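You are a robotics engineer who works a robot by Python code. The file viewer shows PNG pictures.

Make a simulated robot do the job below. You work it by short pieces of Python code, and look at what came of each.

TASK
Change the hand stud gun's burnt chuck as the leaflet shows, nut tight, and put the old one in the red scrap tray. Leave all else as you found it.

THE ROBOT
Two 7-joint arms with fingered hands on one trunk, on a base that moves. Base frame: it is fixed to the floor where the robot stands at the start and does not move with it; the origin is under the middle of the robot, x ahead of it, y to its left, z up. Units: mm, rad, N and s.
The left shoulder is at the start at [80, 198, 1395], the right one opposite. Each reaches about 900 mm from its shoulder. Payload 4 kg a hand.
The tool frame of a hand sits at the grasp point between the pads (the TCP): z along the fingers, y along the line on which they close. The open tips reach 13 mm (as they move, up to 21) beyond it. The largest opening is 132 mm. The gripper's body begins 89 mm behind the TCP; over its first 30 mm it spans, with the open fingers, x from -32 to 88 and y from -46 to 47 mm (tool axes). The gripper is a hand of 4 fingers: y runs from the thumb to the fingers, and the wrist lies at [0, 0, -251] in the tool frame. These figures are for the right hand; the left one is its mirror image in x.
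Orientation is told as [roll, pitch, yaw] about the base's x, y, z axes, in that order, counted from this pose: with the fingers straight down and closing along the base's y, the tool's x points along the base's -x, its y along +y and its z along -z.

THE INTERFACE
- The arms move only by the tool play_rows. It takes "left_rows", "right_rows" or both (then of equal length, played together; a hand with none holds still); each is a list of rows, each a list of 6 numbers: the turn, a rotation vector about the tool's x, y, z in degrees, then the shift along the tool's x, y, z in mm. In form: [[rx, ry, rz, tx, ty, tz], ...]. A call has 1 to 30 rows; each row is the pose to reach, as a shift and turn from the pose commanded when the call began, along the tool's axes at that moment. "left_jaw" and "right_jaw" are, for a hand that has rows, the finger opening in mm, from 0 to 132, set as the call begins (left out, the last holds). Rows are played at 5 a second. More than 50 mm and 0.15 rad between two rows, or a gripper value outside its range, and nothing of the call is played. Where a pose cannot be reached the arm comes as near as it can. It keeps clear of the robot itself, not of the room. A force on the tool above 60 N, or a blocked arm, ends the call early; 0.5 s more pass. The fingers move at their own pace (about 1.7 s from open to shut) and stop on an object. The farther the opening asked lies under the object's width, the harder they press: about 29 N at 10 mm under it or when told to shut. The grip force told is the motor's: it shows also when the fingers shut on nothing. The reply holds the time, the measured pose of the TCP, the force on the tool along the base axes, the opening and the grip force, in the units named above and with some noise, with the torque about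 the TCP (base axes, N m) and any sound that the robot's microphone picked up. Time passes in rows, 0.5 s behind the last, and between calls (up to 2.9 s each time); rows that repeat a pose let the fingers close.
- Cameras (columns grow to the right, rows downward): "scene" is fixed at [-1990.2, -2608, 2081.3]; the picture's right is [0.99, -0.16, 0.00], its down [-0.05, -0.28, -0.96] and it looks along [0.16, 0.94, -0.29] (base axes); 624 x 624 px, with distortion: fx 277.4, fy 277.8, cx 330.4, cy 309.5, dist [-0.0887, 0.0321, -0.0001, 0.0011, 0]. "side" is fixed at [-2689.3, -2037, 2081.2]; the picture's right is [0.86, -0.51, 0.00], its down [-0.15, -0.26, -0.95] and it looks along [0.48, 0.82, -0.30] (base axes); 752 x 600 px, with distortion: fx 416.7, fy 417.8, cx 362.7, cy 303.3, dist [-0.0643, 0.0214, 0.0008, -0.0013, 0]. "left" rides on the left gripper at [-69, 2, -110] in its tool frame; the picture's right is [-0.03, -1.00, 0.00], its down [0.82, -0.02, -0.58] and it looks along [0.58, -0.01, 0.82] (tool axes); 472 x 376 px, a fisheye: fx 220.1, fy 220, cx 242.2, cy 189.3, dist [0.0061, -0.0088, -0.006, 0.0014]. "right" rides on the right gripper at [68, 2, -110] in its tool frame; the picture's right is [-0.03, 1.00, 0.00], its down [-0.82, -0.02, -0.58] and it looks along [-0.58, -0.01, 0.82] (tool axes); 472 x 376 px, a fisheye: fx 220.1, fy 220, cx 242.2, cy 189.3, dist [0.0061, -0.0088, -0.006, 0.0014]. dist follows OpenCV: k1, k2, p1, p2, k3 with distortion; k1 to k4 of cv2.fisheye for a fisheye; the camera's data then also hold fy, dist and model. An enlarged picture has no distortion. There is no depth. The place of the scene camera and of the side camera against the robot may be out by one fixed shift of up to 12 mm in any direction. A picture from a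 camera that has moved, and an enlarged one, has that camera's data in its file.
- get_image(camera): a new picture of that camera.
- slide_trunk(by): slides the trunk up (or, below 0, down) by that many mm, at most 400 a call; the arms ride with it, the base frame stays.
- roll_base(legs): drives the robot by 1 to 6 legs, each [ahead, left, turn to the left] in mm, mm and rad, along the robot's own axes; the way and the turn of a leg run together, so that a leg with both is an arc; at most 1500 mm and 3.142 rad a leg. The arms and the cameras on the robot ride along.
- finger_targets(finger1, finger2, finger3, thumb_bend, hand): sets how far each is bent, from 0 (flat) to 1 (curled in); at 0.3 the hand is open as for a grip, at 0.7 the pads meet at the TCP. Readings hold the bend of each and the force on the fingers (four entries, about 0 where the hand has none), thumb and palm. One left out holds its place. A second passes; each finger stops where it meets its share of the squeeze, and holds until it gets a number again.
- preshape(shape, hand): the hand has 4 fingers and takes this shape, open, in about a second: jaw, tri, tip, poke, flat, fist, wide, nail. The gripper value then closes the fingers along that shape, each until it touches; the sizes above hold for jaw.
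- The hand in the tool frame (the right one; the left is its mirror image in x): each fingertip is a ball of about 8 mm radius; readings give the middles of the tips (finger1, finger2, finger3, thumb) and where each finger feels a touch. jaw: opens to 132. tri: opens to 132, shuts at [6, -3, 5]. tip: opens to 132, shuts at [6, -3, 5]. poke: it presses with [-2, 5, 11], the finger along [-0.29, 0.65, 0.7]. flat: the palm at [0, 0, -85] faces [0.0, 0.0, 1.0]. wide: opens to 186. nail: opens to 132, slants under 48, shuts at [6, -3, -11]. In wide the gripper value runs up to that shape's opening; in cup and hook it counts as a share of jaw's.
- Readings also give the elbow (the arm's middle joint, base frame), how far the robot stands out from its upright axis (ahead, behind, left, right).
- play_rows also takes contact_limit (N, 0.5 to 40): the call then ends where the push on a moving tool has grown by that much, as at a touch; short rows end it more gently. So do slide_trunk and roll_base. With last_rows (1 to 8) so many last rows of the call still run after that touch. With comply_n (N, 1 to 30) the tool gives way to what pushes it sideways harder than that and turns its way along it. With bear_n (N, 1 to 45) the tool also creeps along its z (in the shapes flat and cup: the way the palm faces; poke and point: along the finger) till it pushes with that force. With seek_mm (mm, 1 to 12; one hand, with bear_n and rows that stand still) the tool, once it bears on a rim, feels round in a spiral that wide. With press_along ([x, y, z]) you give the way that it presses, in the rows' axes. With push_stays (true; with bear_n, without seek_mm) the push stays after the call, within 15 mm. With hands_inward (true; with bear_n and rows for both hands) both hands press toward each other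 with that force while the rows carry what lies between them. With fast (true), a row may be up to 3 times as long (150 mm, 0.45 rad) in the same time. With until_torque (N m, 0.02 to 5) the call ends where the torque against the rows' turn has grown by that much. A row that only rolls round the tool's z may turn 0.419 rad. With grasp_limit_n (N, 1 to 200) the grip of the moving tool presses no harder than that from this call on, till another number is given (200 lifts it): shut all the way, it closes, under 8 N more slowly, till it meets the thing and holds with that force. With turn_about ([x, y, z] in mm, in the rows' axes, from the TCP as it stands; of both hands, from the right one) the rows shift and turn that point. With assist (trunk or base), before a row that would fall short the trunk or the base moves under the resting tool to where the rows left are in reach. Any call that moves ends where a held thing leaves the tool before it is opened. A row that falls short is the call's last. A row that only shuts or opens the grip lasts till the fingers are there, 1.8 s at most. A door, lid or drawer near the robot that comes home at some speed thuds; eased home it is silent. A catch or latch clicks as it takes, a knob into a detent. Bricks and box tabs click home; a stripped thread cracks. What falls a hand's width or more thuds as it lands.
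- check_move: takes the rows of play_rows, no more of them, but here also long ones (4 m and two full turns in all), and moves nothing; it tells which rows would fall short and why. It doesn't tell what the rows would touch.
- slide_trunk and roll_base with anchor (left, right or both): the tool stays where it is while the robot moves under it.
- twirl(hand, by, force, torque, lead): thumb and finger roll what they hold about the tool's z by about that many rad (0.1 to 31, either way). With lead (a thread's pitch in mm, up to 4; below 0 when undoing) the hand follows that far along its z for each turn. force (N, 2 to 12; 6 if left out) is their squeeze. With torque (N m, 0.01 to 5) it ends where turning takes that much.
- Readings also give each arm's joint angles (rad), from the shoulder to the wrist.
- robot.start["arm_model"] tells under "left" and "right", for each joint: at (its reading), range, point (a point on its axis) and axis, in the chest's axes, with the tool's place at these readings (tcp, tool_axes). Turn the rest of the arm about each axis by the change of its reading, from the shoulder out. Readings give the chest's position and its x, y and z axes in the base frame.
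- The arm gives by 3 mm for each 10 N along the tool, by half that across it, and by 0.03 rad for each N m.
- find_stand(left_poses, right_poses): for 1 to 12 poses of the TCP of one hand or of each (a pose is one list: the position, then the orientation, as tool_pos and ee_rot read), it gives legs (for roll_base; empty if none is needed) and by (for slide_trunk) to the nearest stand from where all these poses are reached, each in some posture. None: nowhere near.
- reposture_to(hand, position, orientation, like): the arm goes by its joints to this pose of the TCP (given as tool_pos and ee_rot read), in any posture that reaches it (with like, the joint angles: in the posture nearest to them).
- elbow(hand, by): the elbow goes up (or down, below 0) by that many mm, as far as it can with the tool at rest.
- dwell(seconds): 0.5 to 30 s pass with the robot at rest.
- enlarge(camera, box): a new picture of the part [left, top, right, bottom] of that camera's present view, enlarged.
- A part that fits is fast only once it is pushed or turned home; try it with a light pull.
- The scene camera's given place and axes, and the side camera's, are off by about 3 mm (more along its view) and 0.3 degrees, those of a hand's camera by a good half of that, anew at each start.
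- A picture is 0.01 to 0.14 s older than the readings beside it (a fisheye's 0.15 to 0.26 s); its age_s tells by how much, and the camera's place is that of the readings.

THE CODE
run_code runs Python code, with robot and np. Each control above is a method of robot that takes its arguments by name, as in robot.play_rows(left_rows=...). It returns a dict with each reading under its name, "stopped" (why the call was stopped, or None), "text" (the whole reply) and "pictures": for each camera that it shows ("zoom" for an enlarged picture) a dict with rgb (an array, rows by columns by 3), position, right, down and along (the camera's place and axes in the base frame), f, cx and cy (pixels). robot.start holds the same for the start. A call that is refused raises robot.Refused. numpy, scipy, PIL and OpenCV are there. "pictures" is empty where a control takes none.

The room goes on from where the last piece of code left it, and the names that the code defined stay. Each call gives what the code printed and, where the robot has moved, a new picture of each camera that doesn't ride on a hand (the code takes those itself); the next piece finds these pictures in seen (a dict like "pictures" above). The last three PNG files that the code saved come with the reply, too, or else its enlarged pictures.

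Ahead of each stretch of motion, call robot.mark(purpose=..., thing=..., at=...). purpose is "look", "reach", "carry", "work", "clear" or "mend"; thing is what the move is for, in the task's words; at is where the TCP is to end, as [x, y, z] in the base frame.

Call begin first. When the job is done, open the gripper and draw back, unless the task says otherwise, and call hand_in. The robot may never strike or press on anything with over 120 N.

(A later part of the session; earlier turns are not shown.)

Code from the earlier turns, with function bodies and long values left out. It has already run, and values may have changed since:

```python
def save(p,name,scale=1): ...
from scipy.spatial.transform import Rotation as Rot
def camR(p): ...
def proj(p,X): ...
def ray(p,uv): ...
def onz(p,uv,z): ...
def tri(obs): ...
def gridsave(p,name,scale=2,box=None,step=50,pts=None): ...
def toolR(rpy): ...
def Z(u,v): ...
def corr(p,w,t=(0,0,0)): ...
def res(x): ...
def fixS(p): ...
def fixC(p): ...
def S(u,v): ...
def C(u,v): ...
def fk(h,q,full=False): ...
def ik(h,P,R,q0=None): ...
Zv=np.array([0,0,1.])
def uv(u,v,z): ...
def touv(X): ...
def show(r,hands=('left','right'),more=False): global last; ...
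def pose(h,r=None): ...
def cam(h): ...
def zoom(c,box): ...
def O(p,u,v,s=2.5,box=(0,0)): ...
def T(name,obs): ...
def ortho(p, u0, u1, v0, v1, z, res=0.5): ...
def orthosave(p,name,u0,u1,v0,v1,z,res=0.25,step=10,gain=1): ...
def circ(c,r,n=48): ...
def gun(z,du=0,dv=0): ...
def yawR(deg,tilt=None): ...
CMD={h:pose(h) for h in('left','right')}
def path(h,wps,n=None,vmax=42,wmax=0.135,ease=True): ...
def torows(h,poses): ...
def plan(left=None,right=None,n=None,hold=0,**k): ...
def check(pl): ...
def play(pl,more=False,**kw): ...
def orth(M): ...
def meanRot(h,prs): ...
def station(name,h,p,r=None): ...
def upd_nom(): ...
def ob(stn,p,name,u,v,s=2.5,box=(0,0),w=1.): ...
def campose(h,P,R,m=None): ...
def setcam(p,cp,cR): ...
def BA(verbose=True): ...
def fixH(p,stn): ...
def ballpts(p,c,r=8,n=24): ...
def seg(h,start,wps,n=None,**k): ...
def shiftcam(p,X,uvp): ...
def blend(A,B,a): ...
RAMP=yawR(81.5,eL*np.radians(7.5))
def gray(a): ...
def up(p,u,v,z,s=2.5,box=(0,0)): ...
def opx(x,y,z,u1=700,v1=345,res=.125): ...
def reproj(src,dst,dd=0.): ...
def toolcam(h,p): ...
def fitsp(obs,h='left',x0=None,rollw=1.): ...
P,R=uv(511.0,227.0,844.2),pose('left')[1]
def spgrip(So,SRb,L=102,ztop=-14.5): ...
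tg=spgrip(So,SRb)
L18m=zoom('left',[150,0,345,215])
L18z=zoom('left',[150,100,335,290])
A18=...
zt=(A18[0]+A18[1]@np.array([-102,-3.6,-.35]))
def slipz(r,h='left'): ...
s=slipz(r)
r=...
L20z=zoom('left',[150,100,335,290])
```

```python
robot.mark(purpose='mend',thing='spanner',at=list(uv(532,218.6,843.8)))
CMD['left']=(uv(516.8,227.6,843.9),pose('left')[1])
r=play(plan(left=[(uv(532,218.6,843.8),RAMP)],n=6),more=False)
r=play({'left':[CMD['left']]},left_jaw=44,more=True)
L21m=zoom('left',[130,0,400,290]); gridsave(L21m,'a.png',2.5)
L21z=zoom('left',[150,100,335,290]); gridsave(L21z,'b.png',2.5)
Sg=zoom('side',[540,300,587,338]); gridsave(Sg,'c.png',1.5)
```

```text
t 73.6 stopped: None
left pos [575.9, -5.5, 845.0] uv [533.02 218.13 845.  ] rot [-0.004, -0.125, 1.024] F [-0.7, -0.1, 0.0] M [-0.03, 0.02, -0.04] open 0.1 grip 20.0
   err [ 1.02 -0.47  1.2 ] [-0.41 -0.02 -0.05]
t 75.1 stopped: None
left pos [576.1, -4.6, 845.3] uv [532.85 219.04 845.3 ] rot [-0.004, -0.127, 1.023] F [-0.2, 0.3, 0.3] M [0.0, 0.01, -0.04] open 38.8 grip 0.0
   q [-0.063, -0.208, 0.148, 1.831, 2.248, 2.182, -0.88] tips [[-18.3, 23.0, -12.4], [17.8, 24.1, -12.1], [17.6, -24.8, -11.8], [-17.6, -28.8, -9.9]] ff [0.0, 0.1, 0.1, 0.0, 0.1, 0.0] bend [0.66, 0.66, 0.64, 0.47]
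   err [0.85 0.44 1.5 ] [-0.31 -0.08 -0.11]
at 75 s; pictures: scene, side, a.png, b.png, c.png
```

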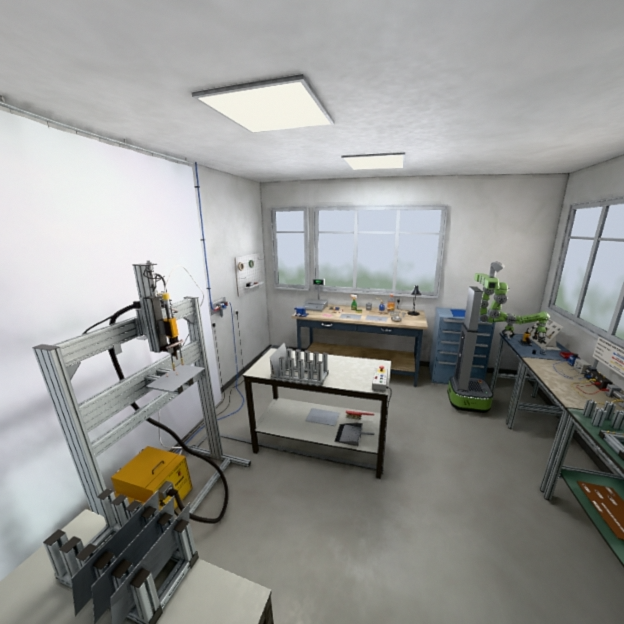

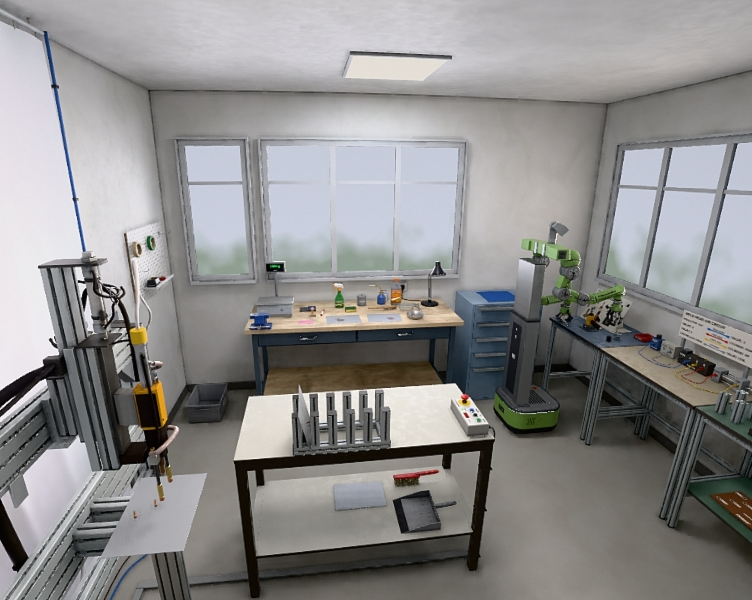

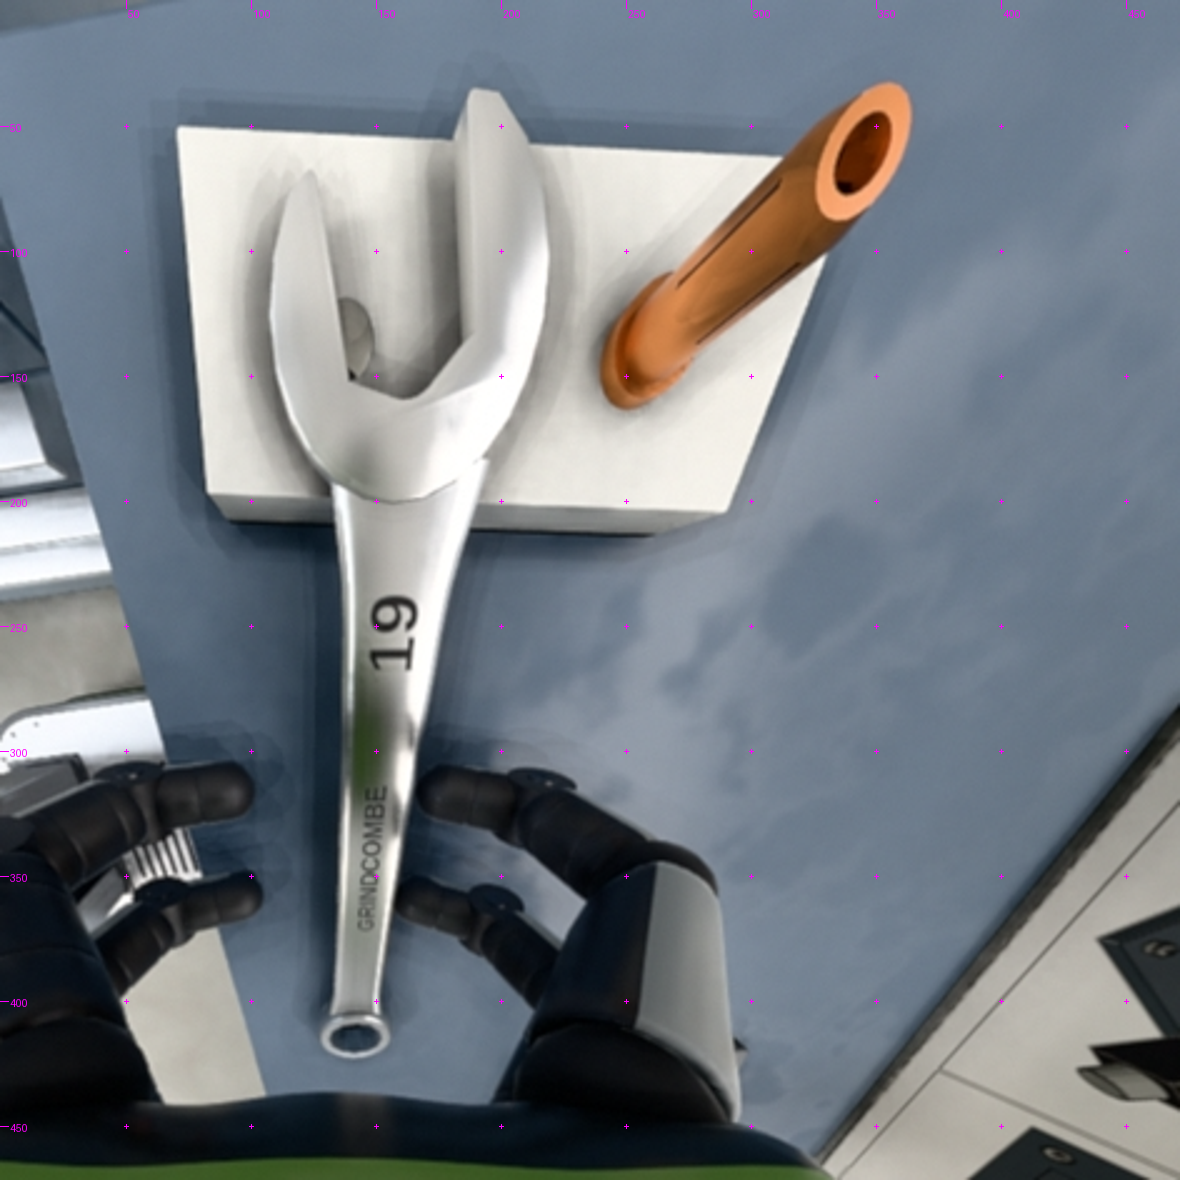

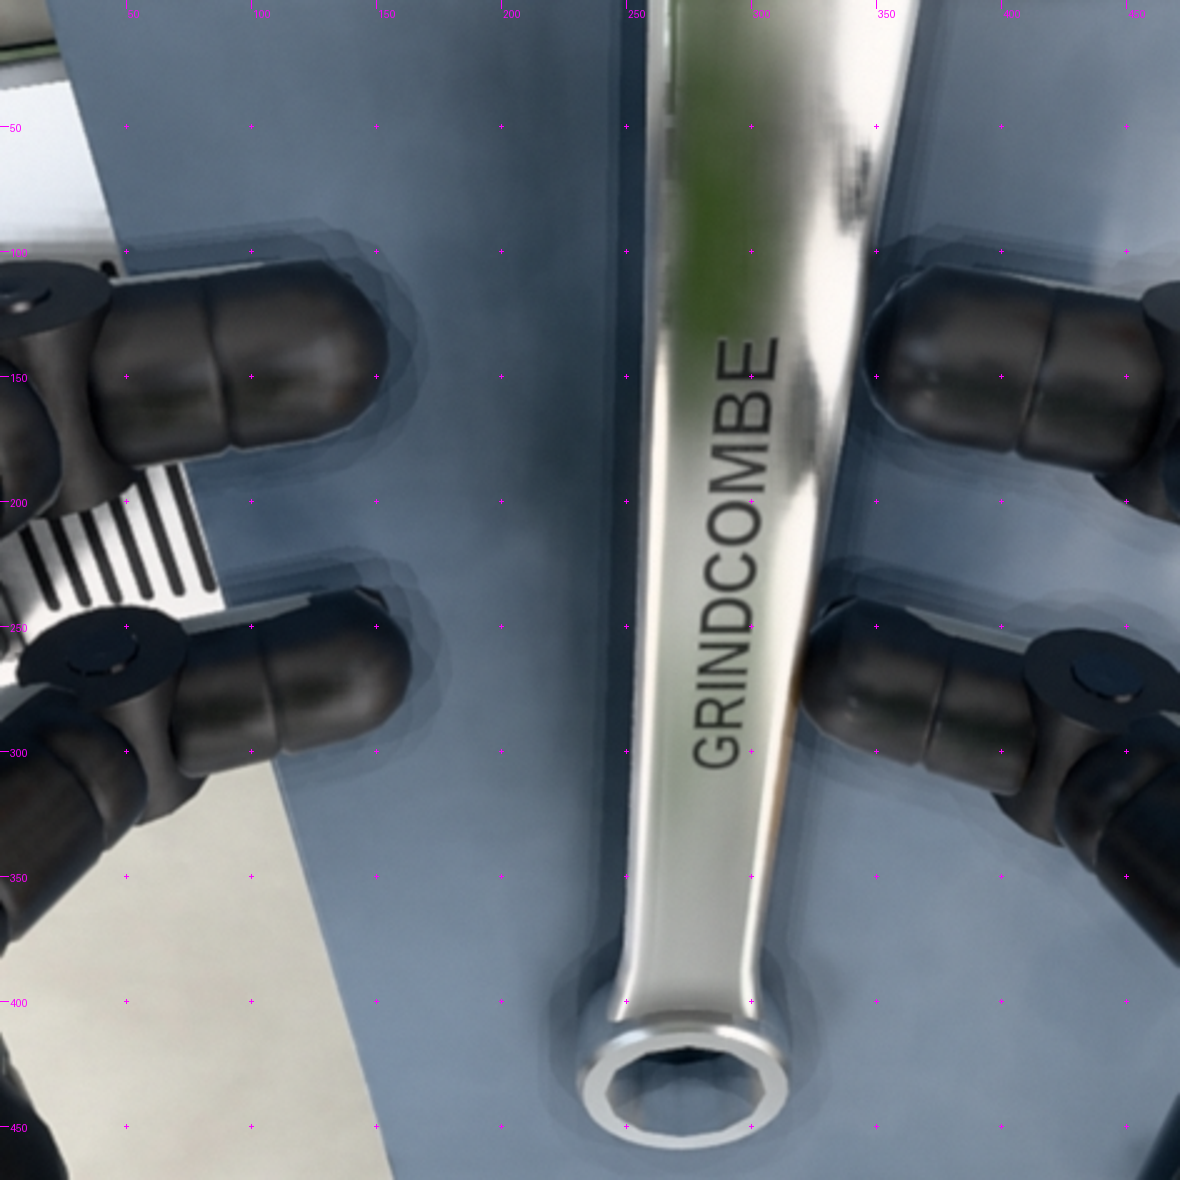

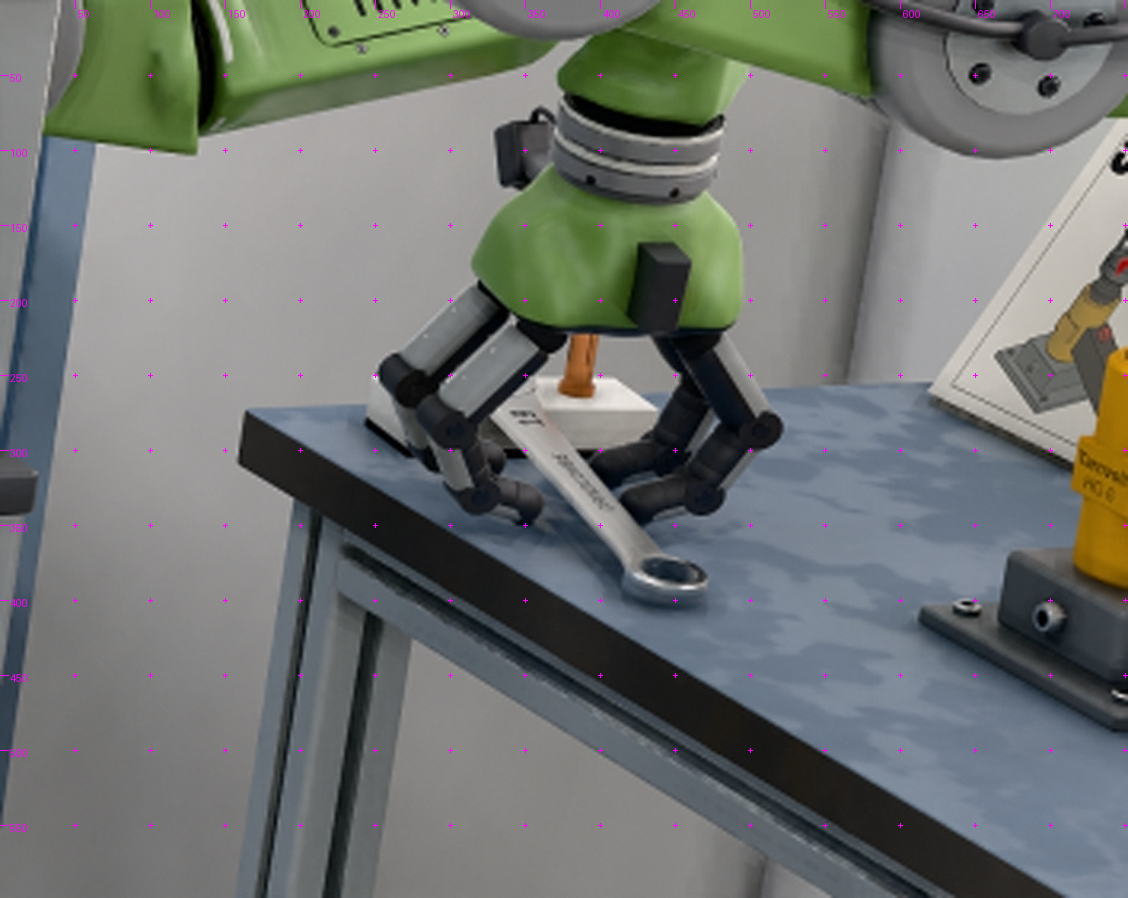

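```python
A21=fitsp([(L21m,'jawA',467,337),(L21m,'jawB',348,380),(L21m,'tipB',311,171),(L21m,'neck',489,459),(L21m,'oneA',413,638),(L21m,'oneB',411,670),(L21m,'nine',394,596),(L21z,'E',776,338),(L21z,'G',716,769),(L21z,'ring',686,1090)],rollw=30)
P,R=uv(532.8,218.8,845.0),pose('left')[1]; CMD['left']=(P,R)
So,SRb=P+R@A21[0],R@A21[1]
print('mouth',touv(So),'X',touv(SRb[:,0])*100,'Z',touv(SRb[:,2])*100)
tg=spgrip(So,SRb,L=100,ztop=1.3); print(touv(tg[0]),np.degrees(Rot.from_matrix(tg[1]@R.T).as_rotvec()))
robot.mark(purpose='reach',thing='spanner',at=list(tg[0]))
r=play(plan(left=[(tg[0]+Zv*5,tg[1])],n=4))
r=robot.preshape(shape='jaw',hand='left'); show(r,('left',))
r=play(plan(left=[tg],n=3,hold=5),left_jaw=30,more=True)
L22m=zoom('left',[150,0,345,215]); gridsave(L22m,'a.png',2.5)
L22z=zoom('left',[150,100,335,290]); gridsave(L22z,'b.png',2.5)
```

```text
origin [-98.88  -8.01 -15.02] rot deg [ 0.38 -0.03 -1.13] res [ 1.49 -1.74 -1.08  2.3   0.45 -0.73 -0.52  1.09 -0.68  0.92 -0.84  0.74 -0.39  0.9   0.92 -1.15 -1.09 -1.31  0.63  1.23  0.2 ]
  shank top at x=-18: [-18.09 -13.21 -14.66]
  shank top at x=18: [ 17.91 -13.93 -14.64]
mouth [555.01 312.72 872.45] X [12.84 98.36 12.7 ] Z [ -2.95 -12.42  99.18]
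[545.71 213.77 860.74] [-0.25 -0.46  1.08]
t 76.4 stopped: None
left pos [585.0, -14.3, 865.1] uv [544.82 213.55 865.1 ] rot [-0.012, -0.13, 1.047] F [-0.1, 0.3, 0.0] M [-0.04, -0.01, -0.03] open 43.1 grip 0.0
   err [-0.9  -0.22 -0.64] [ 0.17 -0.02  0.24]
t 77.3 stopped: None
left pos [584.7, -14.2, 865.0] uv [544.5  213.53 865.  ] rot [-0.012, -0.13, 1.047] F [0.3, 0.2, 0.5] M [0.0, 0.01, 0.01] open 127.1 grip 0.0
t 79.4 stopped: None
left pos [585.4, -14.5, 860.3] uv [545.26 213.52 860.3 ] rot [-0.012, -0.13, 1.047] F [0.3, 1.1, -0.3] M [0.04, 0.0, 0.02] open 32.5 grip 0.0
   q [-0.08, -0.182, 0.18, 1.82, 2.199, 2.253, -0.892] tips [[-18.1, 20.2, 5.2], [18.4, 21.1, 5.4], [17.5, -19.6, 4.6], [-18.0, -26.1, 4.9]] ff [0.0, 0.0, 0.0, 0.1, 0.0, 0.0] bend [0.63, 0.62, 0.63, 0.59]
   err [-0.45 -0.25 -0.44] [ 0.17 -0.02  0.24]
at 79 s; pictures: scene, side, a.png, b.png
```

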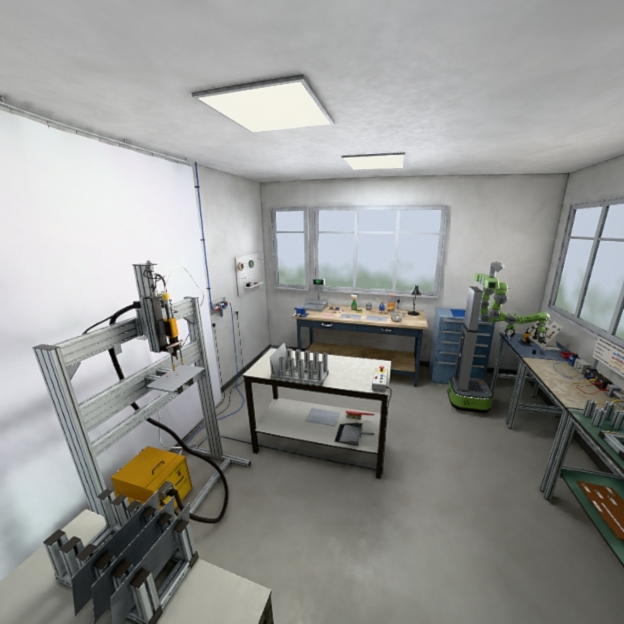

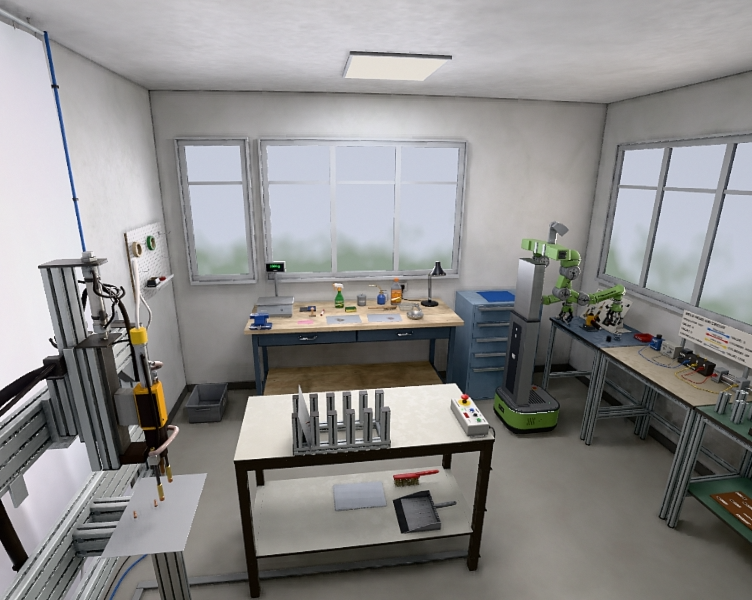

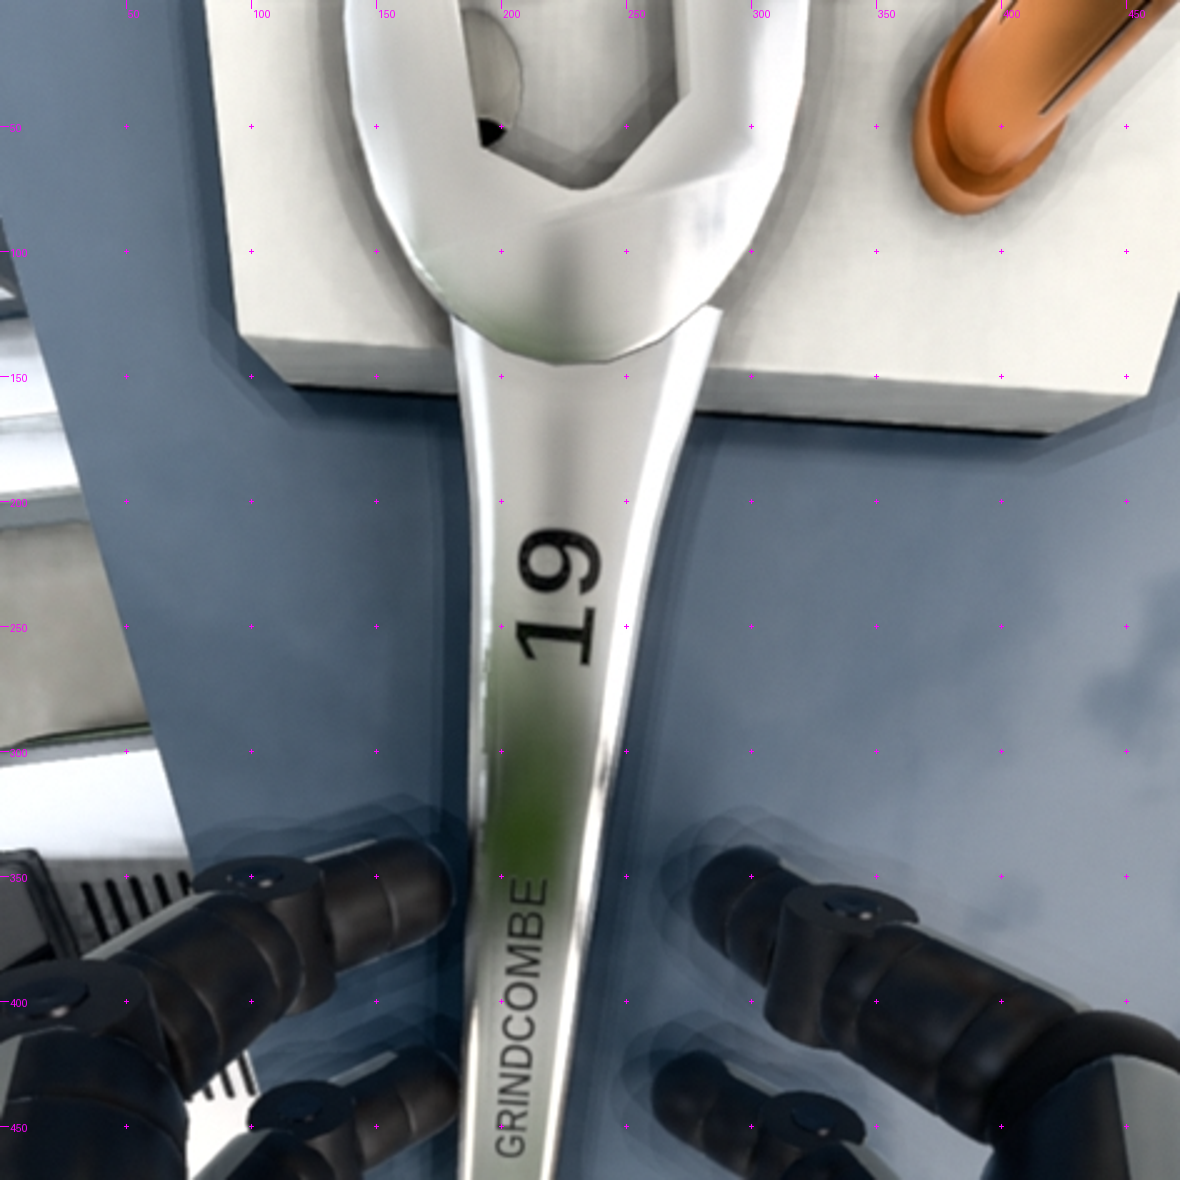

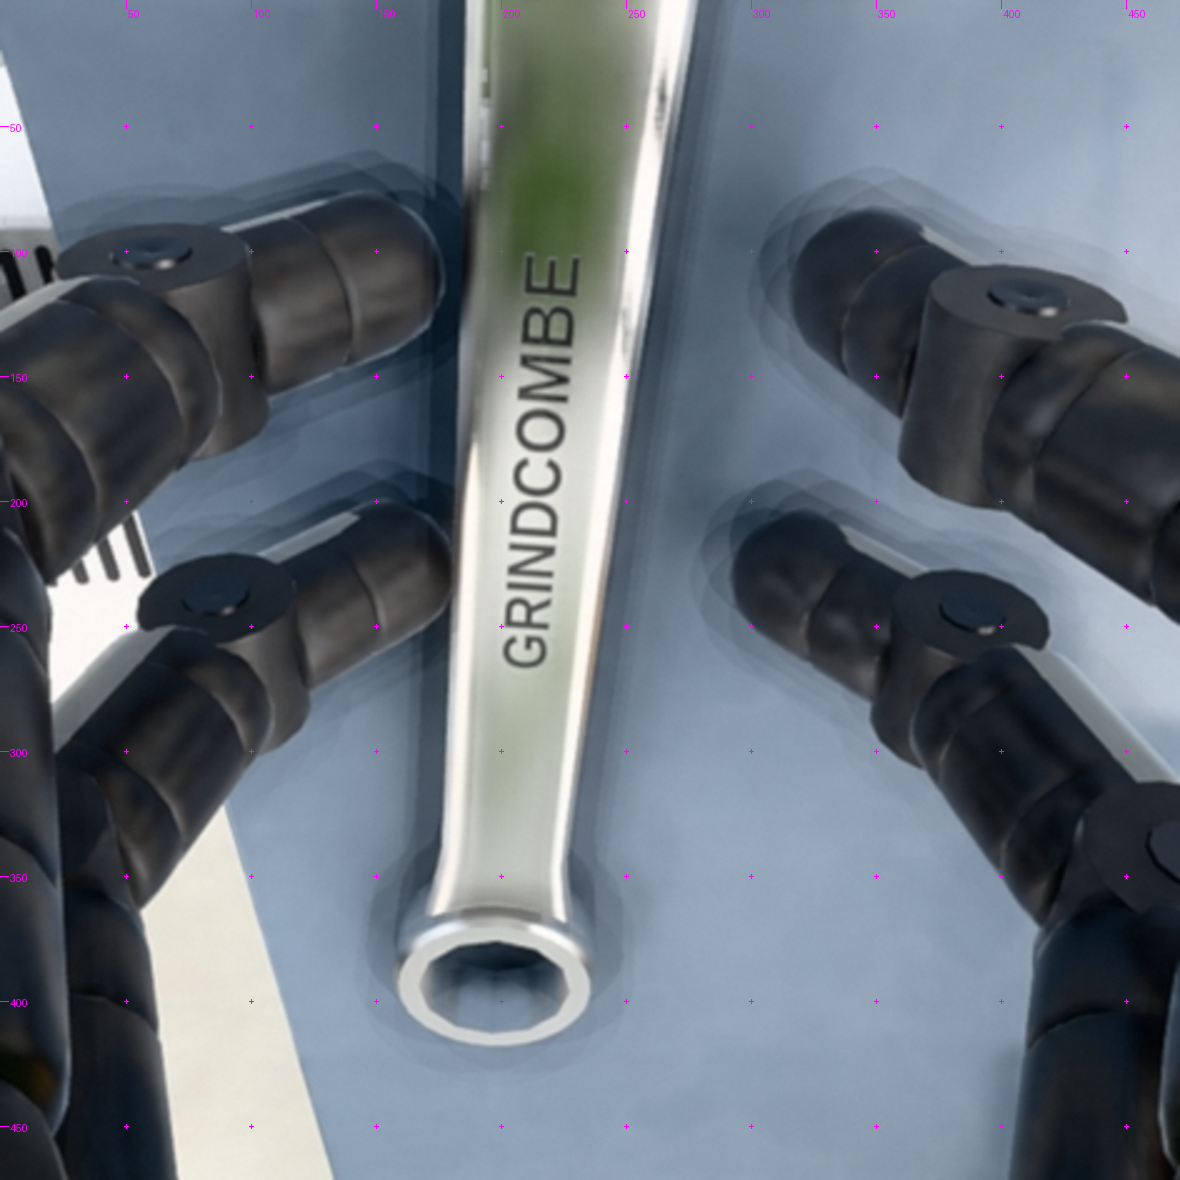

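```python
A22=fitsp([(L22m,'jawA',690,93),(L22m,'jawB',483,146),(L22m,'neck',723,312),(L22m,'oneA',594,608),(L22m,'oneB',589,666),(L22m,'nine',563,528),(L22z,'E',579,257),(L22z,'G',524,668),(L22z,'ring',494,986)],rollw=30)
P,R=blend(CMD['left'],pose('left'),0.6); CMD['left']=(P,R)
So,SRb=P+R@A22[0],R@A22[1]
print('mouth',touv(So),'X',touv(SRb[:,0])*100,'Z',touv(SRb[:,2])*100)
tg=spgrip(So,SRb,L=100,ztop=1.5); print(touv(tg[0]),np.degrees(Rot.from_matrix(tg[1]@R.T).as_rotvec()))
```

```text
origin [-99.99   1.43   0.3 ] rot deg [-1.34  0.13  4.43] res [ 0.64 -0.52 -1.19  0.38  0.21 -0.02 -0.17  0.67  0.14  0.35 -0.58  0.81  1.7  -1.   -0.69 -1.14 -0.39  0.88 -0.7 ]
  shank top at x=-18: [-17.97   4.18   0.47]
  shank top at x=18: [17.93  6.96  0.35]
mouth [556.64 312.2  873.02] X [20.23 97.12 12.59] Z [ -0.53 -12.75  99.18]
[539.93 214.21 861.49] [ 0.88  1.68 -4.22]
at 79 s; pictures: none, as the robot has not moved
```

```python
Rn=R@Rot.from_euler('z',4.4,degrees=True).as_matrix()
Pn=P+R@np.array([0,5.5,-0.6])
r=play(plan(left=[(Pn,Rn)],n=3))
r=play({'left':[CMD['left']]},left_jaw=0,grasp_limit_n=6,more=True); s=slipz(r); print('dz',s)
if isinstance(s,float) and abs(s)<1.5:
    r=play({'left':[CMD['left']]*2},left_jaw=0,grasp_limit_n=12,more=True); print('dz',slipz(r))
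L23m=zoom('left',[150,0,345,215]); gridsave(L23m,'a.png',2.5)
L23z=zoom('left',[150,100,335,290]); gridsave(L23z,'b.png',2.5)
```

```text
t 80.4 stopped: None
left pos [580.8, -11.2, 860.1] uv [539.74 214.78 860.1 ] rot [-0.001, -0.124, 0.966] F [-1.2, 0.2, -0.2] M [-0.02, -0.01, -0.01] open 29.0 grip 0.2
   err [-0.23  0.53 -0.9 ] [-0.21  0.25 -0.1 ]
t 81.5 stopped: None
left pos [580.7, -11.1, 859.6] uv [539.61 214.83 859.6 ] rot [-0.001, -0.124, 0.966] F [1.0, -0.4, -0.2] M [0.0, -0.01, -0.03] open 15.7 grip 5.9
   q [-0.079, -0.202, 0.187, 1.831, 2.204, 2.253, -0.972] tips [[-18.4, 14.9, 3.9], [18.1, 13.7, 4.8], [18.2, -16.1, 5.5], [-18.3, -15.6, 4.4]] ff [4.4, 4.1, 3.9, 0.0, 4.8, 0.0] bend [0.66, 0.67, 0.65, 0.65]
  | left_touch: [[-19.1, 8.6, 4.5], [17.6, 8.5, 3.8], [18.2, -10.3, 4.1], [-19.0, -9.3, 4.4]]
   err [-0.36  0.58 -1.4 ] [-0.21  0.25 -0.1 ]
dz -0.45000000000000007
t 82.4 stopped: None
left pos [580.9, -11.1, 859.6] uv [539.8  214.91 859.6 ] rot [0.0, -0.126, 0.967] F [0.3, -0.6, 0.0] M [-0.06, -0.03, 0.01] open 9.9 grip 0.1
   q [-0.079, -0.202, 0.187, 1.831, 2.204, 2.251, -0.97] tips [[-18.0, 5.1, 0.8], [18.0, 3.7, 2.6], [18.4, -7.1, 1.9], [-17.8, -6.1, 2.3]] ff [0.1, 0.0, 0.0, 0.0, 0.1, 0.0] bend [0.72, 0.72, 0.71, 0.68]
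   err [-0.17  0.66 -1.4 ] [-0.09  0.23 -0.04]
dz None
at 82 s; pictures: scene, side, a.png, b.png
```

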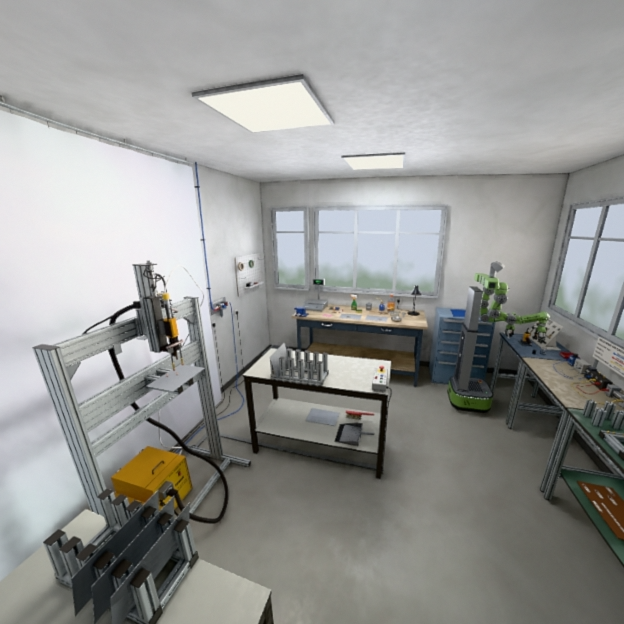

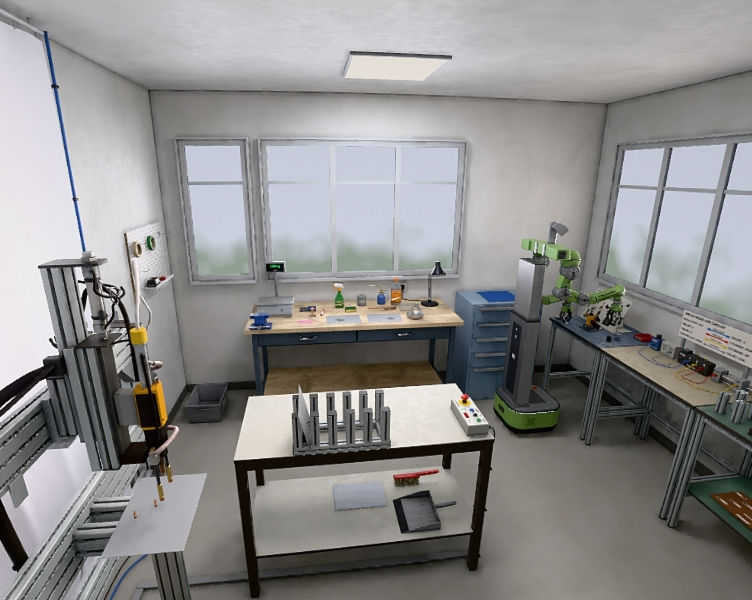

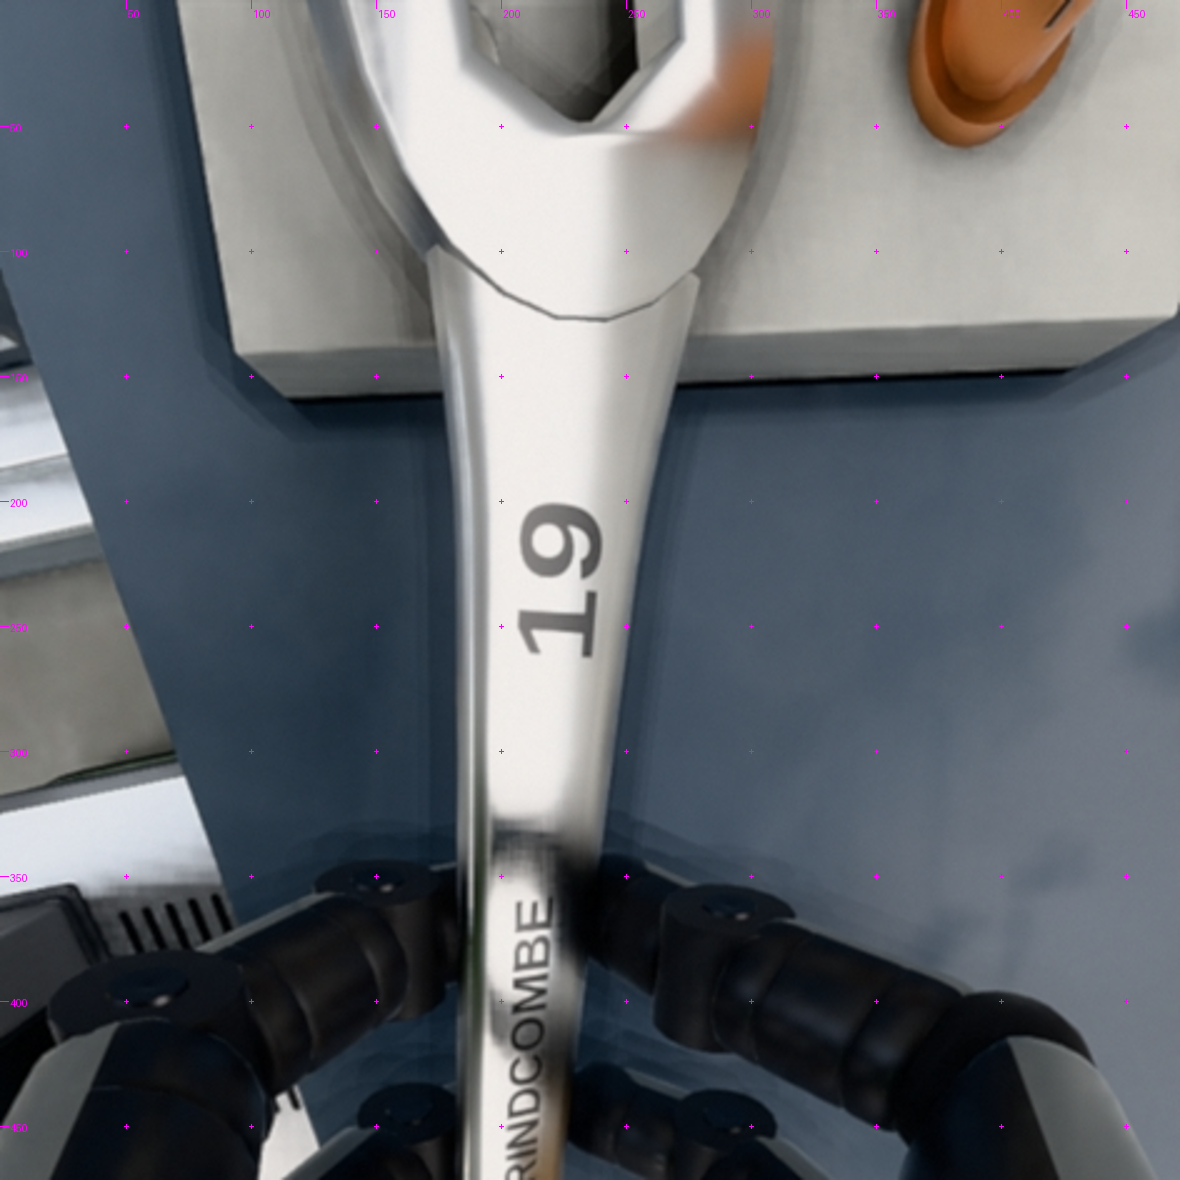

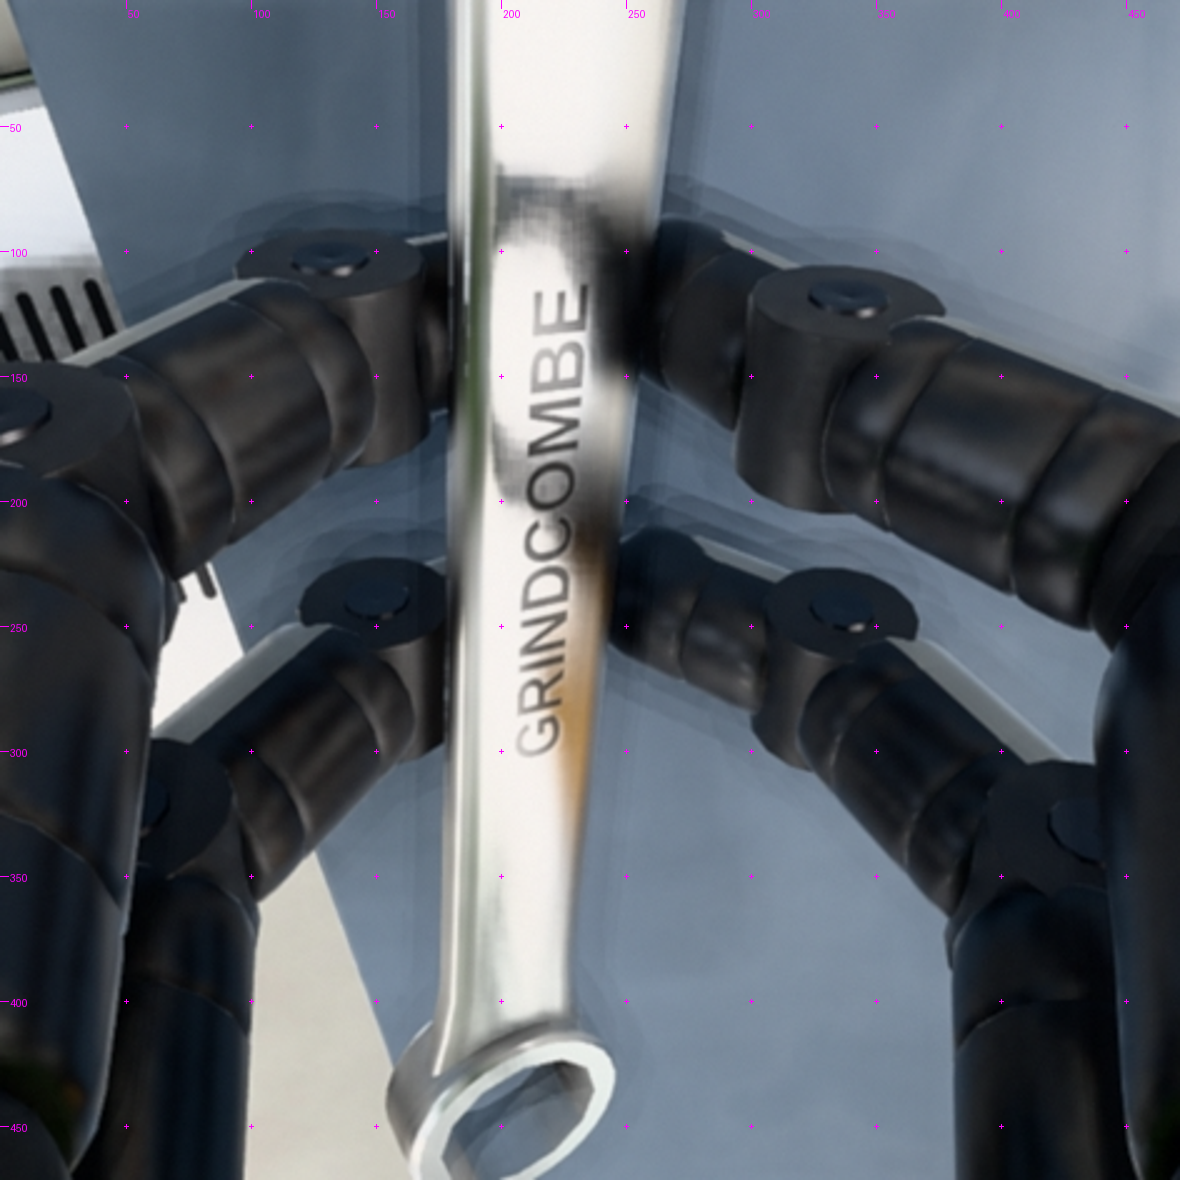

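```python
robot.mark(purpose='mend',thing='spanner',at=list(CMD['left'][0]))
CMD['left']=blend(CMD['left'],pose('left'),0.8)
P,R=CMD['left']
r=play({'left':[(P,R)]*5+[(P+Zv*1.5,R),(P+Zv*3,R)]},left_jaw=46,more=True)
L24m=zoom('left',[150,0,345,215]); gridsave(L24m,'a.png',2.5)
L24z=zoom('left',[150,100,335,290]); gridsave(L24z,'b.png',2.5)
```

```text
t 84.8 stopped: None
left pos [579.5, -13.6, 864.4] uv [539.48 212.06 864.4 ] rot [0.0, -0.126, 0.967] F [-0.6, 0.6, -0.6] M [0.0, 0.0, 0.0] open 46.1 grip 0.1
   q [-0.079, -0.208, 0.197, 1.838, 2.19, 2.274, -0.986] tips [[-17.3, 31.3, 5.1], [18.5, 30.2, 4.5], [17.9, -31.7, 4.9], [-18.1, -31.5, 4.8]] ff [0.0, 0.0, 0.0, 0.0, 0.1, 0.1] bend [0.56, 0.56, 0.56, 0.56]
   err [-0.36 -2.72  1.52] [-0.02  0.05 -0.01]
at 85 s; pictures: scene, side, a.png, b.png
```

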